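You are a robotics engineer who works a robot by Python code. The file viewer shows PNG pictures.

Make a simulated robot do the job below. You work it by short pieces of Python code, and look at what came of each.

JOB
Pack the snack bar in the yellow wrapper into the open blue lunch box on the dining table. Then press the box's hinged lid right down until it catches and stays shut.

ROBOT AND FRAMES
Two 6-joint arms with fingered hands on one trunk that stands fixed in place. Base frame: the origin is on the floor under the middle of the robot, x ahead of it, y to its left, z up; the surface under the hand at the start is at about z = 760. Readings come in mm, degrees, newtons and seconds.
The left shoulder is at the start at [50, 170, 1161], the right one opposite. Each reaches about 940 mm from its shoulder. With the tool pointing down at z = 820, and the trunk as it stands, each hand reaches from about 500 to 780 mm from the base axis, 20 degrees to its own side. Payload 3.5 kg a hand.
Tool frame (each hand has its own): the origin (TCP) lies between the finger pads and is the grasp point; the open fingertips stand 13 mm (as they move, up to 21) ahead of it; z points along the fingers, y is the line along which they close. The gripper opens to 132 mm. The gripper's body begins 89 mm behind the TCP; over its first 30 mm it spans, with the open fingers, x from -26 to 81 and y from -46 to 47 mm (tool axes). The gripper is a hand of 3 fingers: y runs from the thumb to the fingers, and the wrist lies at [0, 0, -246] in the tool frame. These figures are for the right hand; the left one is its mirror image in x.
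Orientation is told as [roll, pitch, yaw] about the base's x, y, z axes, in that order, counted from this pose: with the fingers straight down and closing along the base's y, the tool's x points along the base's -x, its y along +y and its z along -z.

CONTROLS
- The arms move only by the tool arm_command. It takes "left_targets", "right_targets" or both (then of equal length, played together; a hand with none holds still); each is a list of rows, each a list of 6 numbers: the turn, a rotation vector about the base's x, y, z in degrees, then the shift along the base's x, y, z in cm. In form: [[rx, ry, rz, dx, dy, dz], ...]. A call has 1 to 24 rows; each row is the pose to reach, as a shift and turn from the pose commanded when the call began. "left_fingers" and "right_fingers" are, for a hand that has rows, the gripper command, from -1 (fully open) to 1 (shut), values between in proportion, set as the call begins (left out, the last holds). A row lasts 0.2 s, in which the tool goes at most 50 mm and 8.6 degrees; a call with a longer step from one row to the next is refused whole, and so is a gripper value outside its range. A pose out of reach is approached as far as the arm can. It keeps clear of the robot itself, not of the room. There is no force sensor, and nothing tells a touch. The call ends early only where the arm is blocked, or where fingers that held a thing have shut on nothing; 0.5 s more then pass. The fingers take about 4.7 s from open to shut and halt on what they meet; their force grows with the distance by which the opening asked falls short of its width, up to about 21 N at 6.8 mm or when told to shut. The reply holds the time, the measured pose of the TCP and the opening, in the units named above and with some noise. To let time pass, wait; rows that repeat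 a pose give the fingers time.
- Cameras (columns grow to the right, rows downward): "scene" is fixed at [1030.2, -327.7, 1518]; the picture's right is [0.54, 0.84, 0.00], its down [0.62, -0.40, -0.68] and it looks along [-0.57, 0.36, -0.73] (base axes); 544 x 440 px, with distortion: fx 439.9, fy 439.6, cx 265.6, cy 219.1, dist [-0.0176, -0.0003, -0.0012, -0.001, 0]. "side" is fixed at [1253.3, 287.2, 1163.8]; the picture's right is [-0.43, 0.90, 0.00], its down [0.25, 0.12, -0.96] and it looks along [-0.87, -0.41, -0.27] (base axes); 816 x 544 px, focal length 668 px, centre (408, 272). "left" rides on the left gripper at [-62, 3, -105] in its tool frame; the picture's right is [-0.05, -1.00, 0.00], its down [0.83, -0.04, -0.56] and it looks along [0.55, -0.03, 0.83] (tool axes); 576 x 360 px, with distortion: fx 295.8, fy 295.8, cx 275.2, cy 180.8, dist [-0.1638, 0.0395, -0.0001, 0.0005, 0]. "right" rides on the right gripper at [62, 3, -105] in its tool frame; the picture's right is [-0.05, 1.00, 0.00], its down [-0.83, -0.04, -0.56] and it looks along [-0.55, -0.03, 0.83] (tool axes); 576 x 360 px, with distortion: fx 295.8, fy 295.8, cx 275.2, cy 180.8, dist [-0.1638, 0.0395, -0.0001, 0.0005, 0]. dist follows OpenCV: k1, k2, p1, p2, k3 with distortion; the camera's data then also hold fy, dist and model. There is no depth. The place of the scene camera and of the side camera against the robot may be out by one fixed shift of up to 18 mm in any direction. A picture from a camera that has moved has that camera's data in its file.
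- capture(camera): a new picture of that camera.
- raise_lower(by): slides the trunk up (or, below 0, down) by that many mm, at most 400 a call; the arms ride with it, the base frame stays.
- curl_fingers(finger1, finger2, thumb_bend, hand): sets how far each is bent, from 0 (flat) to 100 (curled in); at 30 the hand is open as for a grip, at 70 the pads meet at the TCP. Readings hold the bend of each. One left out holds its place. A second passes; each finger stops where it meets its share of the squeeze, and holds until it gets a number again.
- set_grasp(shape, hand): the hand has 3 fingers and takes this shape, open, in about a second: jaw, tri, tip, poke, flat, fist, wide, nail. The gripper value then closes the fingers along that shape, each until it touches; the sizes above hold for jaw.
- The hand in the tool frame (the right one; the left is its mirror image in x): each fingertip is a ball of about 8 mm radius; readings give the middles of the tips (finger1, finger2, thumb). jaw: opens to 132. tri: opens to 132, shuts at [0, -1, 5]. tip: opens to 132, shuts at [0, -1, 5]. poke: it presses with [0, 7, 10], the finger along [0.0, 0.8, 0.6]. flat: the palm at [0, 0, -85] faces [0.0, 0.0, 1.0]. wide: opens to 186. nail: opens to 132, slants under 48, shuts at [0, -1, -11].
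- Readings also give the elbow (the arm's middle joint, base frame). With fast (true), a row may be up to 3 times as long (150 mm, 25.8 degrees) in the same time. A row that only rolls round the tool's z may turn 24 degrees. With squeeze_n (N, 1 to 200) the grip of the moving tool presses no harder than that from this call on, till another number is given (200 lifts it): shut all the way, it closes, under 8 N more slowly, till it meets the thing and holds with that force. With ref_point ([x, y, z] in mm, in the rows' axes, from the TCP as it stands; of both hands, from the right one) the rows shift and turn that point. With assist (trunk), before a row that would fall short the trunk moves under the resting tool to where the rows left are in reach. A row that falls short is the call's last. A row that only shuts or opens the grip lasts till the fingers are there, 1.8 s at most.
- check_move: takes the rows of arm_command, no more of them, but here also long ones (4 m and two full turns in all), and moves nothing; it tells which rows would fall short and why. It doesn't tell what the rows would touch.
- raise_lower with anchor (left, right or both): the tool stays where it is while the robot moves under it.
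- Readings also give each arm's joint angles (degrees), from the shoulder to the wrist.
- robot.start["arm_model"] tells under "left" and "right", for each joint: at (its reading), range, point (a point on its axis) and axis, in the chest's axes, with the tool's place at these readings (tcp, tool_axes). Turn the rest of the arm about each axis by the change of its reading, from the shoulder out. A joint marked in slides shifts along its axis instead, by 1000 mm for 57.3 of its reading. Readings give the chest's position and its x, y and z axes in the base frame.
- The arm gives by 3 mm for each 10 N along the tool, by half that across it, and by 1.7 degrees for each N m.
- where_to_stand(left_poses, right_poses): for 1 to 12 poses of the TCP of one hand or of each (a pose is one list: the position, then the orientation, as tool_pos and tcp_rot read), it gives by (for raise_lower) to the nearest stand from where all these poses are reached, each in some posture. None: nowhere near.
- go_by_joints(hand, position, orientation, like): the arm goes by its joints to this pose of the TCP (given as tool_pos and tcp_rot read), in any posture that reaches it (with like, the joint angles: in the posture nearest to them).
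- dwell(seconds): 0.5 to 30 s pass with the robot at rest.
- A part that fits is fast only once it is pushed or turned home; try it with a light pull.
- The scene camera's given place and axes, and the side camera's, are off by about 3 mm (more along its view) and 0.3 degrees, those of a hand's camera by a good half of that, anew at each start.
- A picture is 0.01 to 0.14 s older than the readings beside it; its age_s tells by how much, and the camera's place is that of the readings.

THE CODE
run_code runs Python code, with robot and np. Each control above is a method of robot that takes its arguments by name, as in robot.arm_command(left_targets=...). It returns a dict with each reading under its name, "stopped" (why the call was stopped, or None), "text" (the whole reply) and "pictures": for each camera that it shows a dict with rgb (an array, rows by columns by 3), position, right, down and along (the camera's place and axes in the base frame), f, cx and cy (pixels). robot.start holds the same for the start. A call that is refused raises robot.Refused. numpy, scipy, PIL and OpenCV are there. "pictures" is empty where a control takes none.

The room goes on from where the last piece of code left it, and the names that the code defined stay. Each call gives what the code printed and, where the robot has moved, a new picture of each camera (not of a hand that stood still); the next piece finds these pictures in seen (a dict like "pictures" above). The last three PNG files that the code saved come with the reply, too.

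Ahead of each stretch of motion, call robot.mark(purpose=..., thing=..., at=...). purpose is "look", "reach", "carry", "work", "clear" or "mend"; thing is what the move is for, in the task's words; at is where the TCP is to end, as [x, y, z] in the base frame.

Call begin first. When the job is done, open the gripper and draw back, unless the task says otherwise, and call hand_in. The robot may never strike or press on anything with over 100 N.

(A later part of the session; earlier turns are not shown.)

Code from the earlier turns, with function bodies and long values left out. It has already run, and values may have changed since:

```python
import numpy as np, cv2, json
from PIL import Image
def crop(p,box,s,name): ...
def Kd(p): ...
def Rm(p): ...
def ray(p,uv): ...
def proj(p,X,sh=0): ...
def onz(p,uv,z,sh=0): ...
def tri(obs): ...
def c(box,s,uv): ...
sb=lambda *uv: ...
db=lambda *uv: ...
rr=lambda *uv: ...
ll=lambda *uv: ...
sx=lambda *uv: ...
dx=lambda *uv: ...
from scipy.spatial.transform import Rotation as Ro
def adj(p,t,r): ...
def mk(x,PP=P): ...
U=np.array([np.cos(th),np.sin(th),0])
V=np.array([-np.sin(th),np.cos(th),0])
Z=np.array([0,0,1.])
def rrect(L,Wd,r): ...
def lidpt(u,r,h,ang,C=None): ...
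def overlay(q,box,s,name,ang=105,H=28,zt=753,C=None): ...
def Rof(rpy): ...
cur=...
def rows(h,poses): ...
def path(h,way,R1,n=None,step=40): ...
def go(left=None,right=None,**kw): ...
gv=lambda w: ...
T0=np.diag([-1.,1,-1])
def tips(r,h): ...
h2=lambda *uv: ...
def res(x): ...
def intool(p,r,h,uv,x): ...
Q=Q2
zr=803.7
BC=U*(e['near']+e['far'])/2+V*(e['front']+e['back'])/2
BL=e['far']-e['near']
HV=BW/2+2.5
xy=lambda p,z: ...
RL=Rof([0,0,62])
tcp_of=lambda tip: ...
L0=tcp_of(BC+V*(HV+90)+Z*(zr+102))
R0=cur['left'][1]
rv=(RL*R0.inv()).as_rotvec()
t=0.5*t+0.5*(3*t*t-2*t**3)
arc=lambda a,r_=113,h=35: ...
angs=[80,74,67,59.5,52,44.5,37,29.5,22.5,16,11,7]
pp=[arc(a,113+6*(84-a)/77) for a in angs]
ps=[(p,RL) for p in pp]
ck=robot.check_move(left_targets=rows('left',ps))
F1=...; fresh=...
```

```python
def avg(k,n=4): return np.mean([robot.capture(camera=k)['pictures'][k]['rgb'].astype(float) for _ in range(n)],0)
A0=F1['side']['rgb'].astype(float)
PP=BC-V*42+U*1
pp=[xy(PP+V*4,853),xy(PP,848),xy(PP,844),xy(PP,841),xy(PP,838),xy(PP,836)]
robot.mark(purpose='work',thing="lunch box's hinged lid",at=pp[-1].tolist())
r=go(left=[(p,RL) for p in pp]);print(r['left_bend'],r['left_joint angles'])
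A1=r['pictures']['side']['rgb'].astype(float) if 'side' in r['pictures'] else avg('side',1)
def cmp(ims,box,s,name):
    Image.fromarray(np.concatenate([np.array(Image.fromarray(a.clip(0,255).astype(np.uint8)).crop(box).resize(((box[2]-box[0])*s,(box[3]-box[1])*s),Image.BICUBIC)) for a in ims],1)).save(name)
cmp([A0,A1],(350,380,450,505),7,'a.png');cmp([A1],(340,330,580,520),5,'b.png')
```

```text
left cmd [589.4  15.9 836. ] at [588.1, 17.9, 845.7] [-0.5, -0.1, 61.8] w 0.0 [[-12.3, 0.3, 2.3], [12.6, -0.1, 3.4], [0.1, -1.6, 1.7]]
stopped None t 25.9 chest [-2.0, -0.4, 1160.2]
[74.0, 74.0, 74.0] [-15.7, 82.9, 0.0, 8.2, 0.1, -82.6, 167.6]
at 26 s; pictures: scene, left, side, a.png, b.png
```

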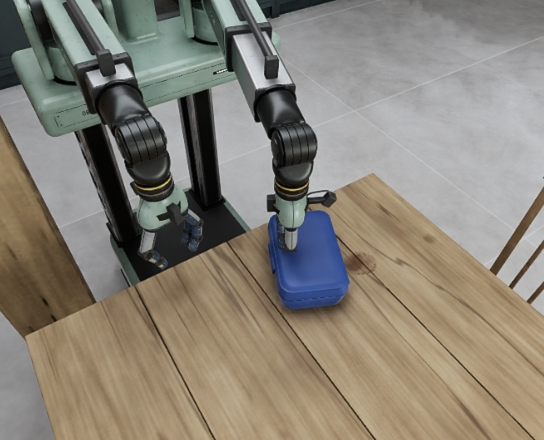

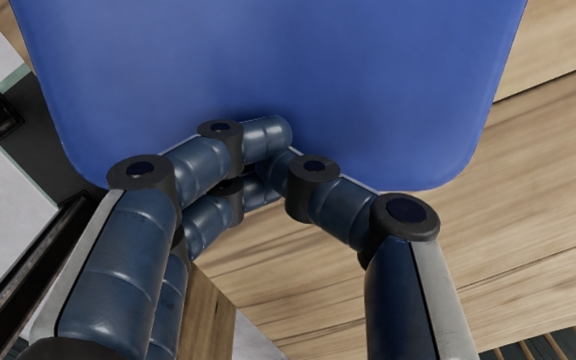

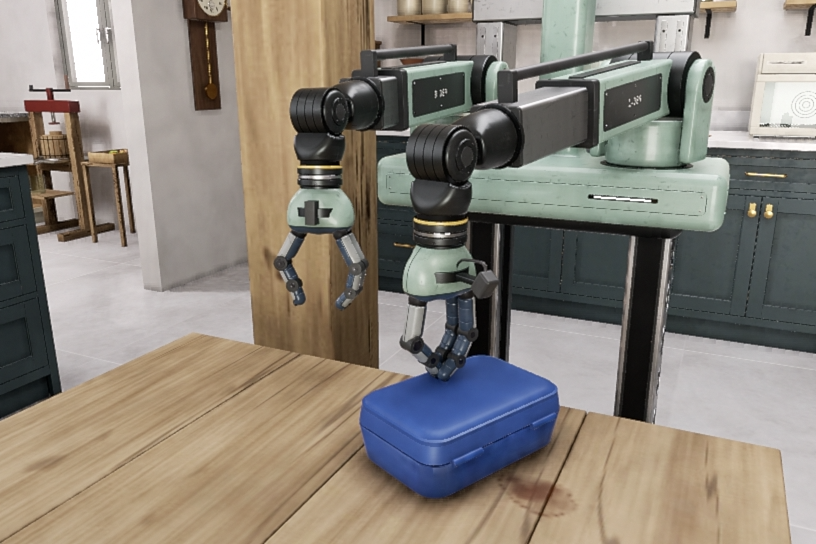

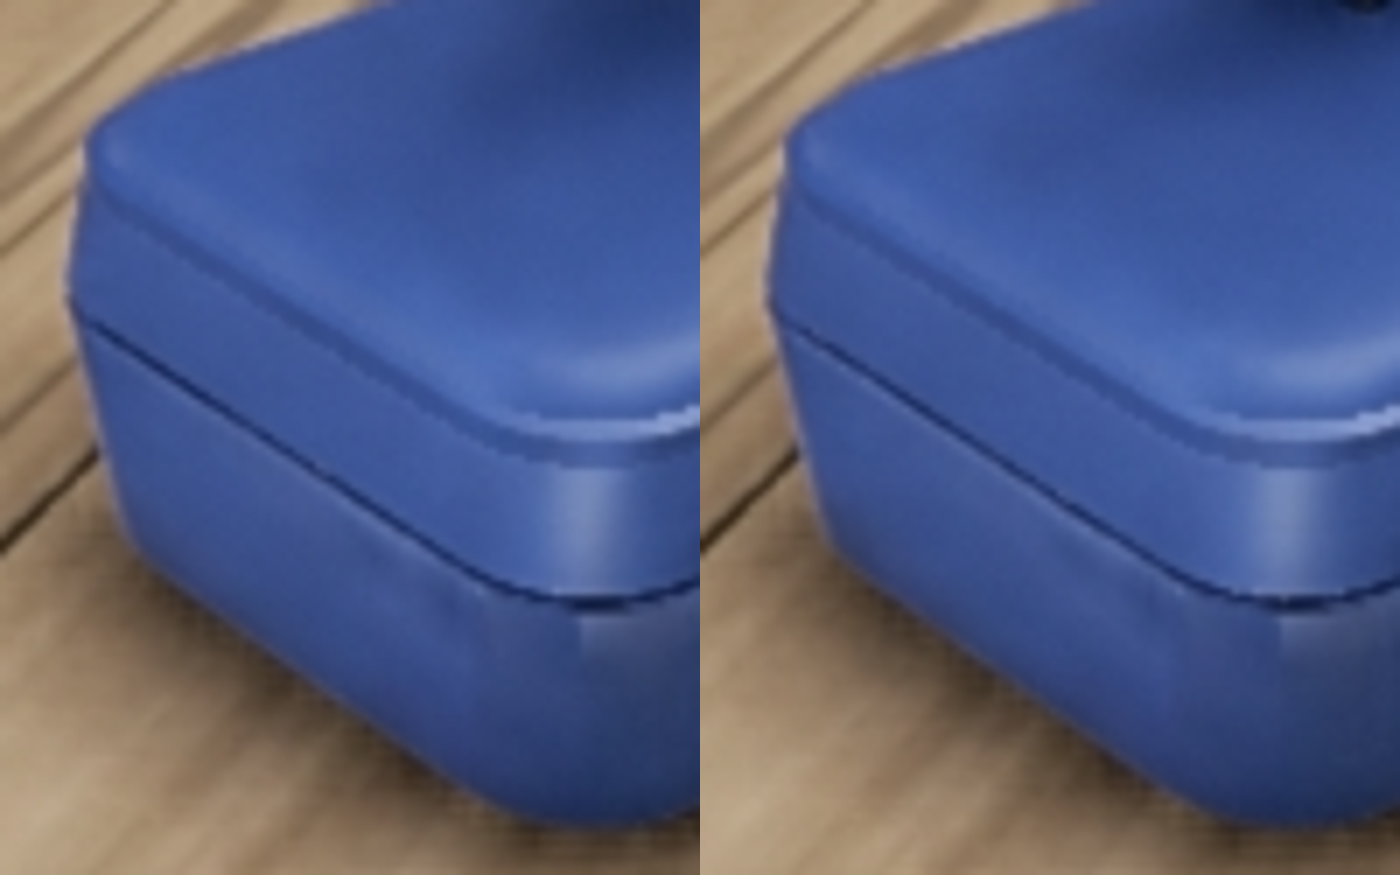

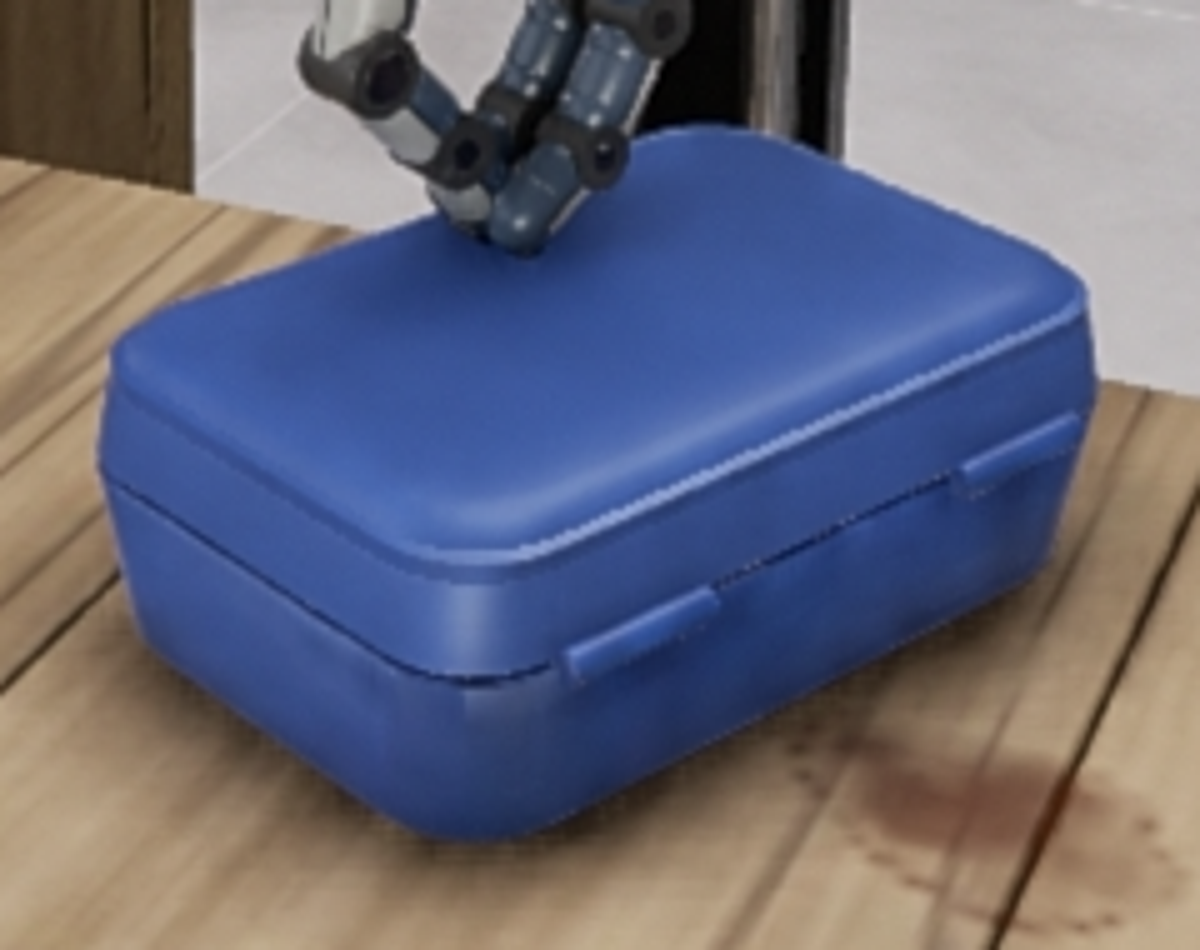

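```python
from scipy.ndimage import map_coordinates
def seam(A):
    out=[]
    for v in np.arange(-44,45,11):
        zs=np.arange(-5,5.01,0.25);prof=[]
        for dv in np.linspace(-5,5,21):
            uv=proj(Q['side'],[BC+U*BL/2+V*(v+dv)+Z*(zr+z) for z in zs]);prof.append(map_coordinates(A[...,2],[uv[:,1],uv[:,0]],order=1))
        p=np.mean(prof,0);b=np.linspace(p[:4].mean(),p[-4:].mean(),len(p));d=np.clip(1-p/b,0,None)
        out.append((int(v),round(d.sum()*.25,2),round((d**2*zs).sum()/(d**2).sum(),2)))
    return [tuple(map(float,o)) for o in out]
def topedge(A):
    o=[]
    for x0,x1,y0,y1 in[(372,398,380,402),(470,490,348,364),(530,550,362,392)]:
        B=(A[y0:y1,x0:x1,2]-A[y0:y1,x0:x1,0]);lo=B[:2].mean();hi=B[-2:].mean();o.append(round(float(y1-np.clip((B-lo)/(hi-lo),0,1).sum(0).mean()),2))
    return o
for A in(A0,A1):print(seam(A));print(topedge(A))
pr=robot.capture(camera='right')['pictures']['right'];crop(pr,(360,80,576,300),5,'a.png')
q=dict(Q['side']);q['rgb']=A1.astype(np.uint8);overlay(q,(340,330,580,520),5,'b.png',ang=0,H=25,zt=761)
cmp([F1['scene']['rgb'],seen['scene']['rgb']],(260,225,340,320),9,'c.png')
```

```text
[(-44.0, 0.52, 0.51), (-33.0, 0.68, 0.47), (-22.0, 0.71, 0.33), (-11.0, 0.54, 0.35), (0.0, 0.5, 0.22), (11.0, 0.56, 0.11), (22.0, 0.57, -0.01), (33.0, 0.48, -0.11), (44.0, 0.48, -0.13)]
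[387.51, 355.48, 376.61]
[(-44.0, 0.27, 0.4), (-33.0, 0.53, 0.63), (-22.0, 0.52, 0.53), (-11.0, 0.6, 0.32), (0.0, 0.51, 0.25), (11.0, 0.52, 0.06), (22.0, 0.55, -0.19), (33.0, 0.46, -0.01), (44.0, 0.47, -0.09)]
[387.43, 355.38, 376.54]
at 26 s; pictures: a.png, b.png, c.png
```

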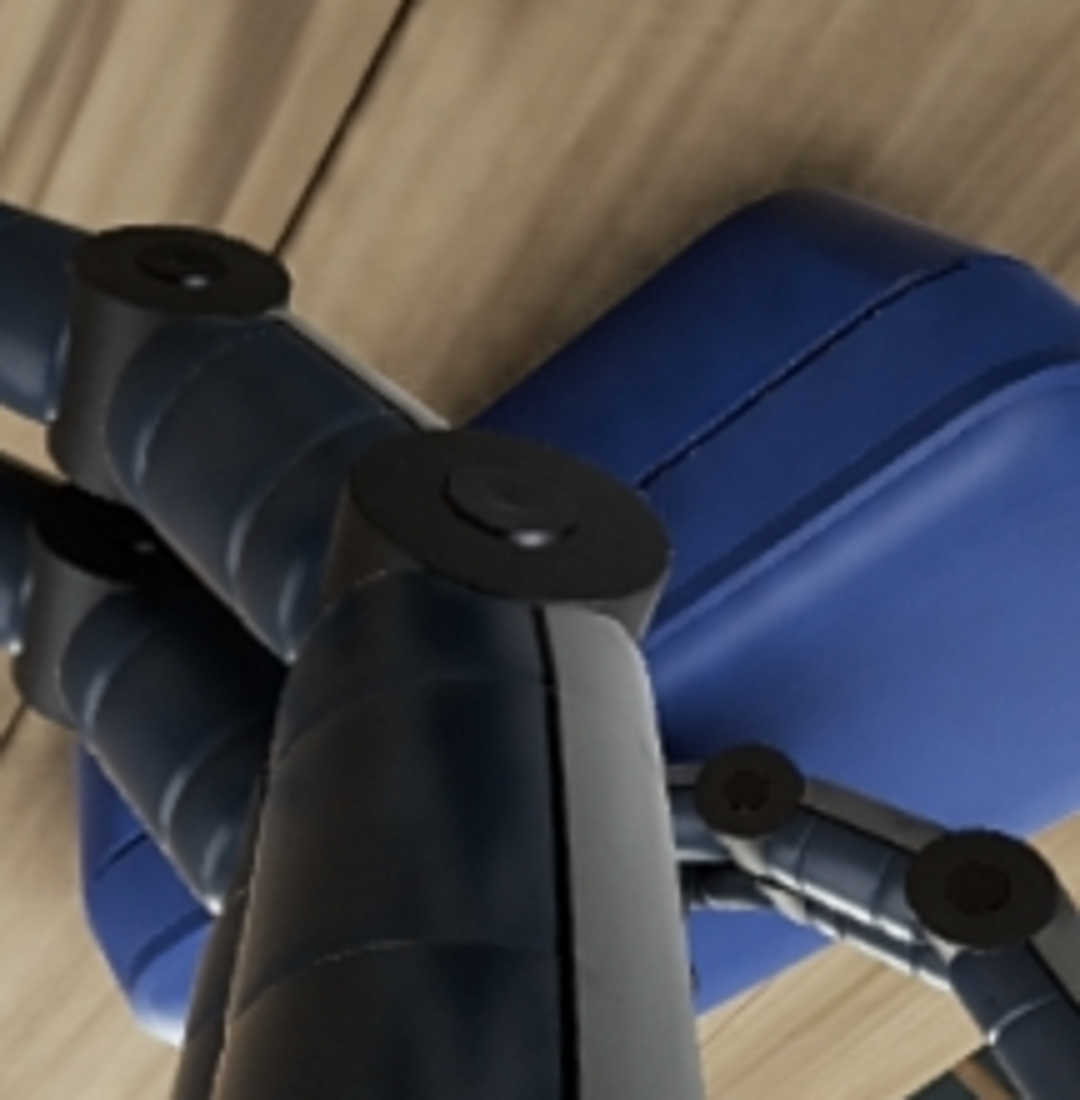

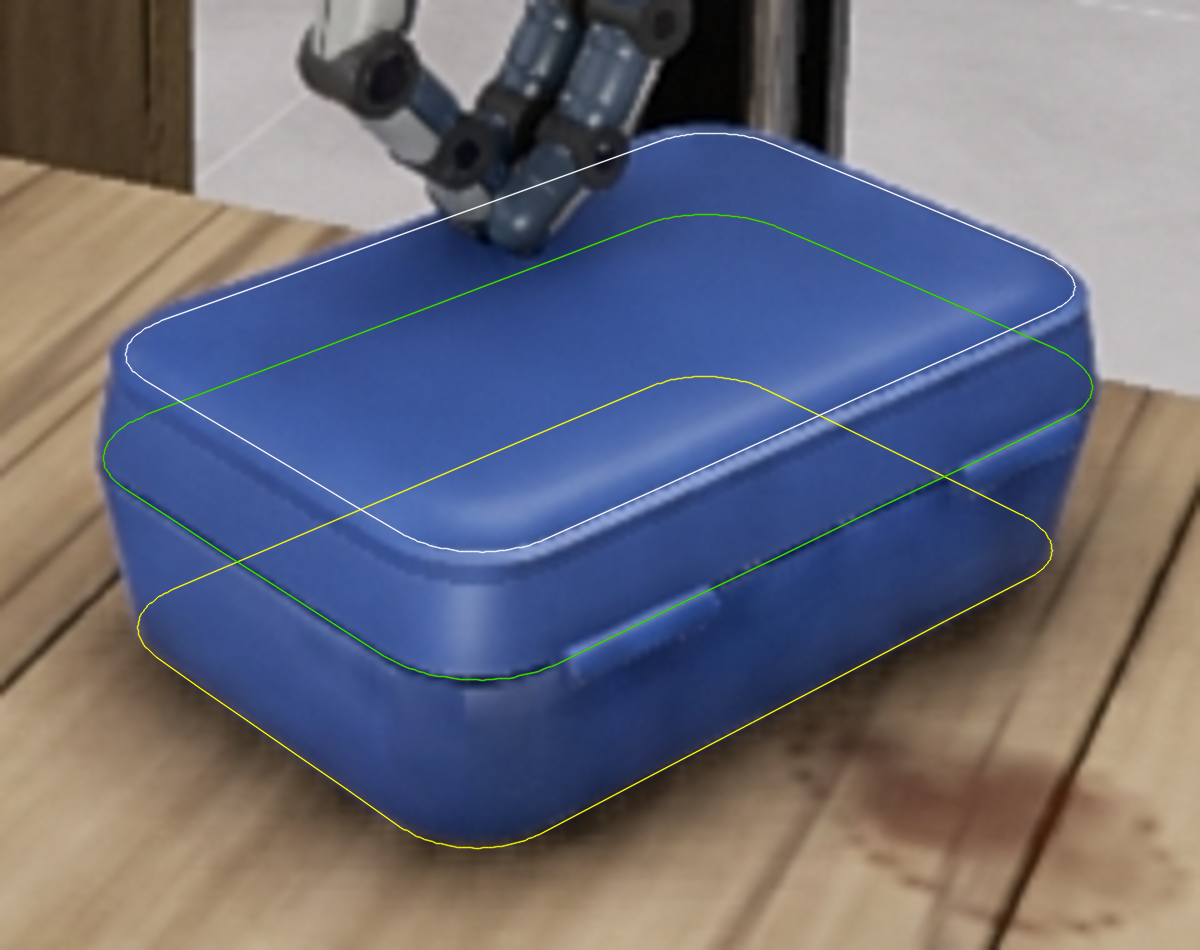

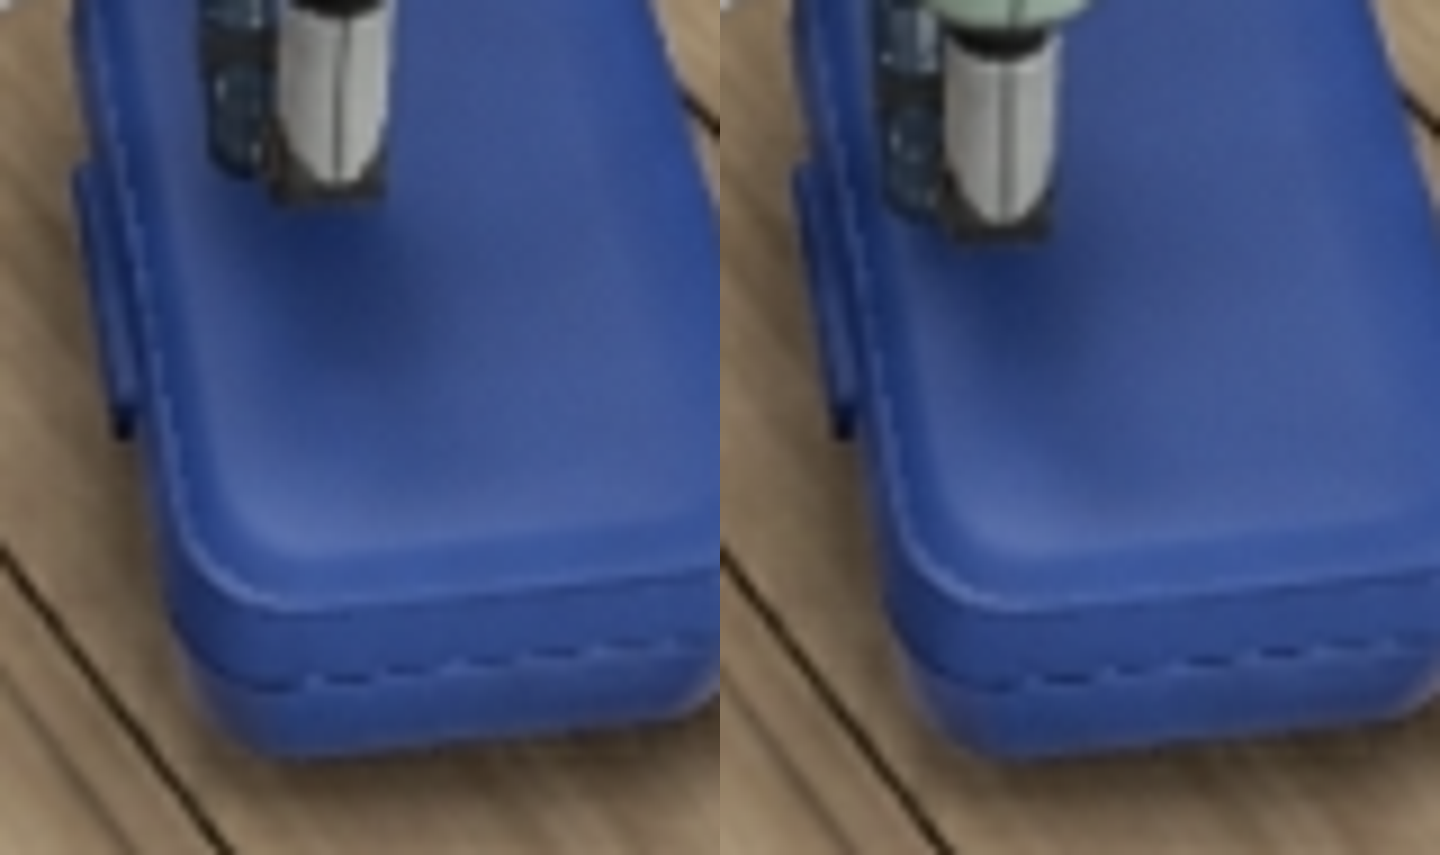

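```python
LE=np.array([622,130,975.])
ps=path('left',[xy(PP,865),xy(PP+V*8,900),LE],Rof([0,0,62]),n=10)
print(np.array([p for p,_ in ps]))
robot.mark(purpose='clear',thing="lunch box's hinged lid",at=LE.tolist())
r=go(left=ps,left_fingers=-1)
A2=fresh('side')['rgb'].astype(float)
print(seam(A2));print(topedge(A2))
cmp([A2],(340,330,580,520),5,'a.png')
pr2=robot.capture(camera='right')['pictures']['right'];cmp([pr['rgb'],pr2['rgb']],(470,105,576,215),6,'b.png')
```

```text
[[589.4  15.9 847.6]
 [589.4  15.9 865.1]
 [590.9  19.  886.7]
 [594.5  27.6 909.7]
 [599.3  42.7 930.6]
 [604.7  62.1 947.5]
 [610.1  82.9 959.8]
 [615.1 102.6 967.9]
 [619.2 119.  972.7]
 [622.  130.  975. ]]
left cmd [622. 130. 975.] at [620.0, 134.2, 973.4] [-0.1, 0.1, 61.7] w 131.9 [[-12.5, 74.5, 4.4], [12.1, 74.0, 4.8], [0.2, -75.1, 3.5]]
stopped None t 28.4 chest [-0.5, -0.0, 1160.8]
[(-44.0, 0.46, 0.6), (-33.0, 0.67, 0.51), (-22.0, 0.69, 0.38), (-11.0, 0.56, 0.37), (0.0, 0.49, 0.25), (11.0, 0.47, 0.07), (22.0, 0.53, -0.01), (33.0, 0.48, -0.05), (44.0, 0.48, -0.11)]
[387.33, 355.47, 376.59]
at 28 s; pictures: scene, left, side, a.png, b.png
```

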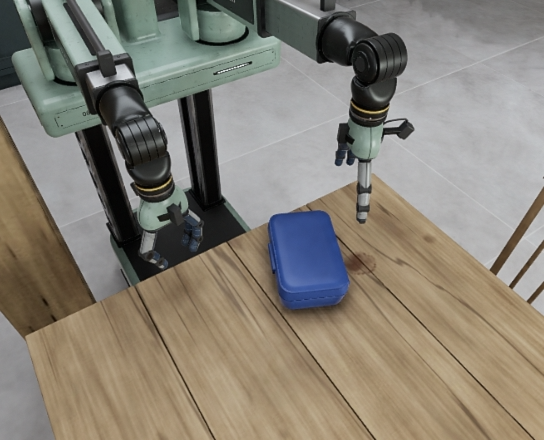

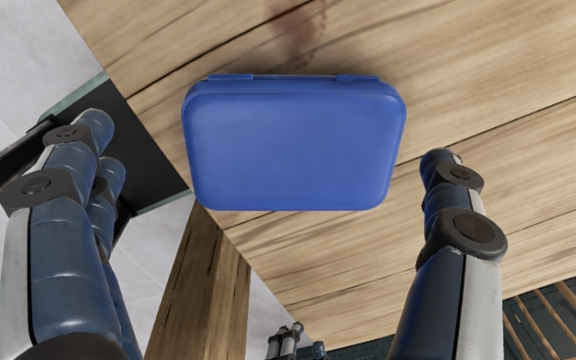

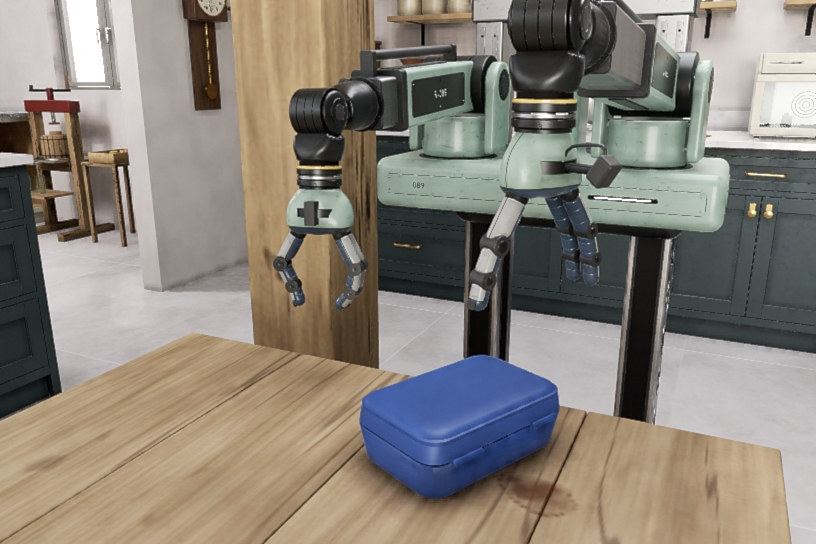

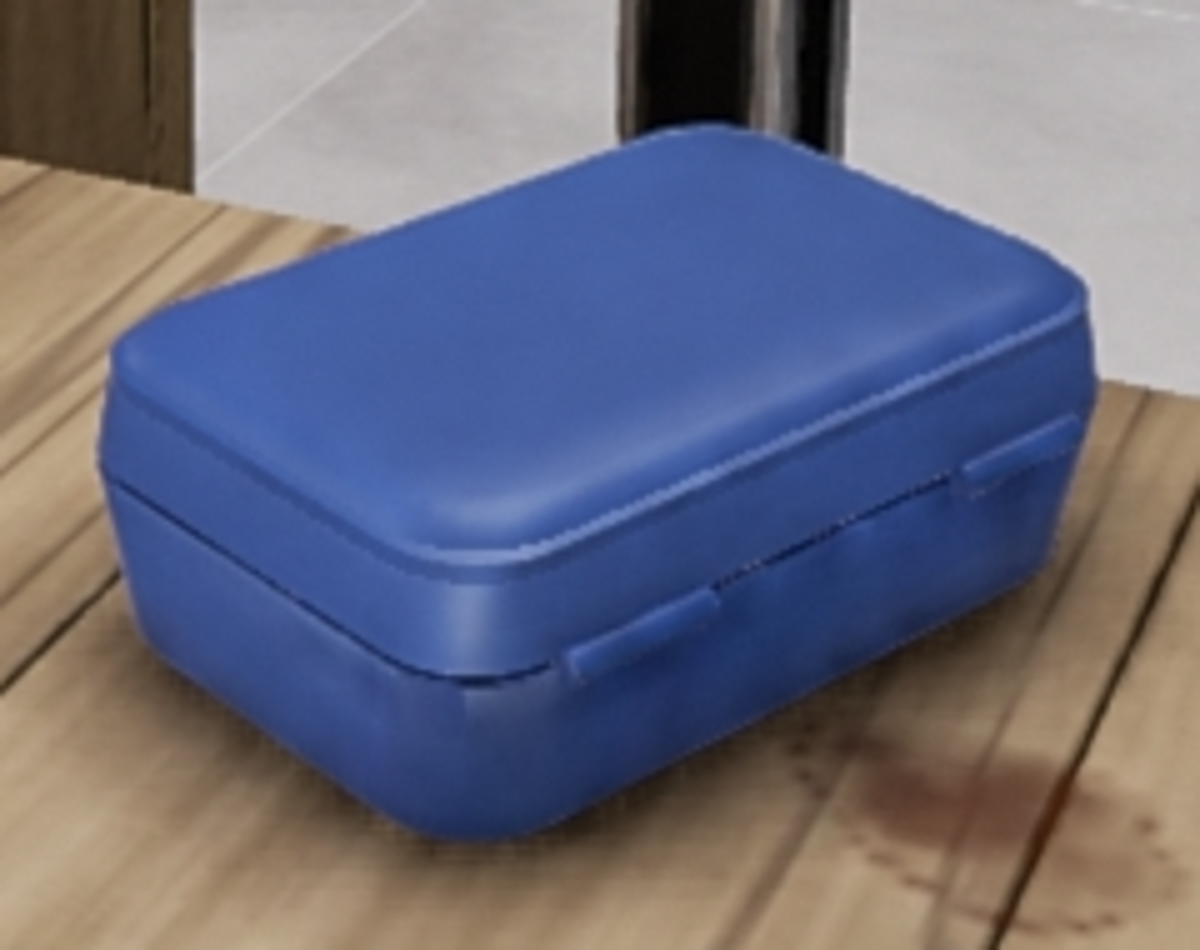

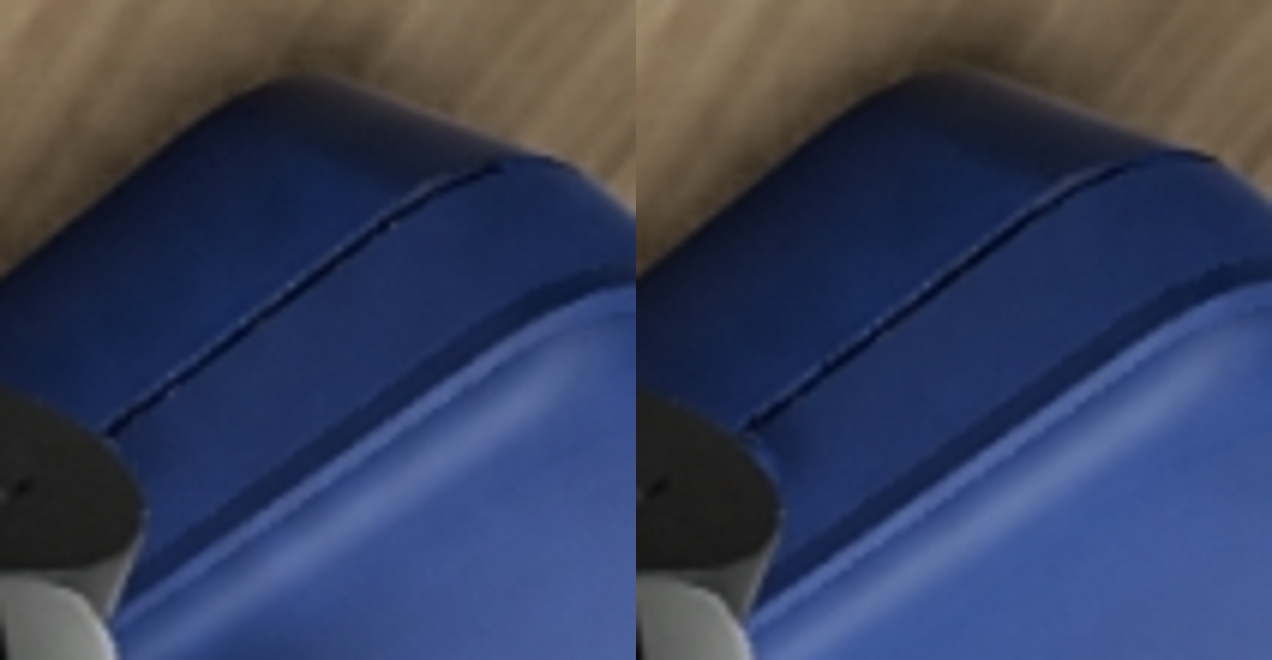

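Request:
hand_in()

```text
Handed in.
```

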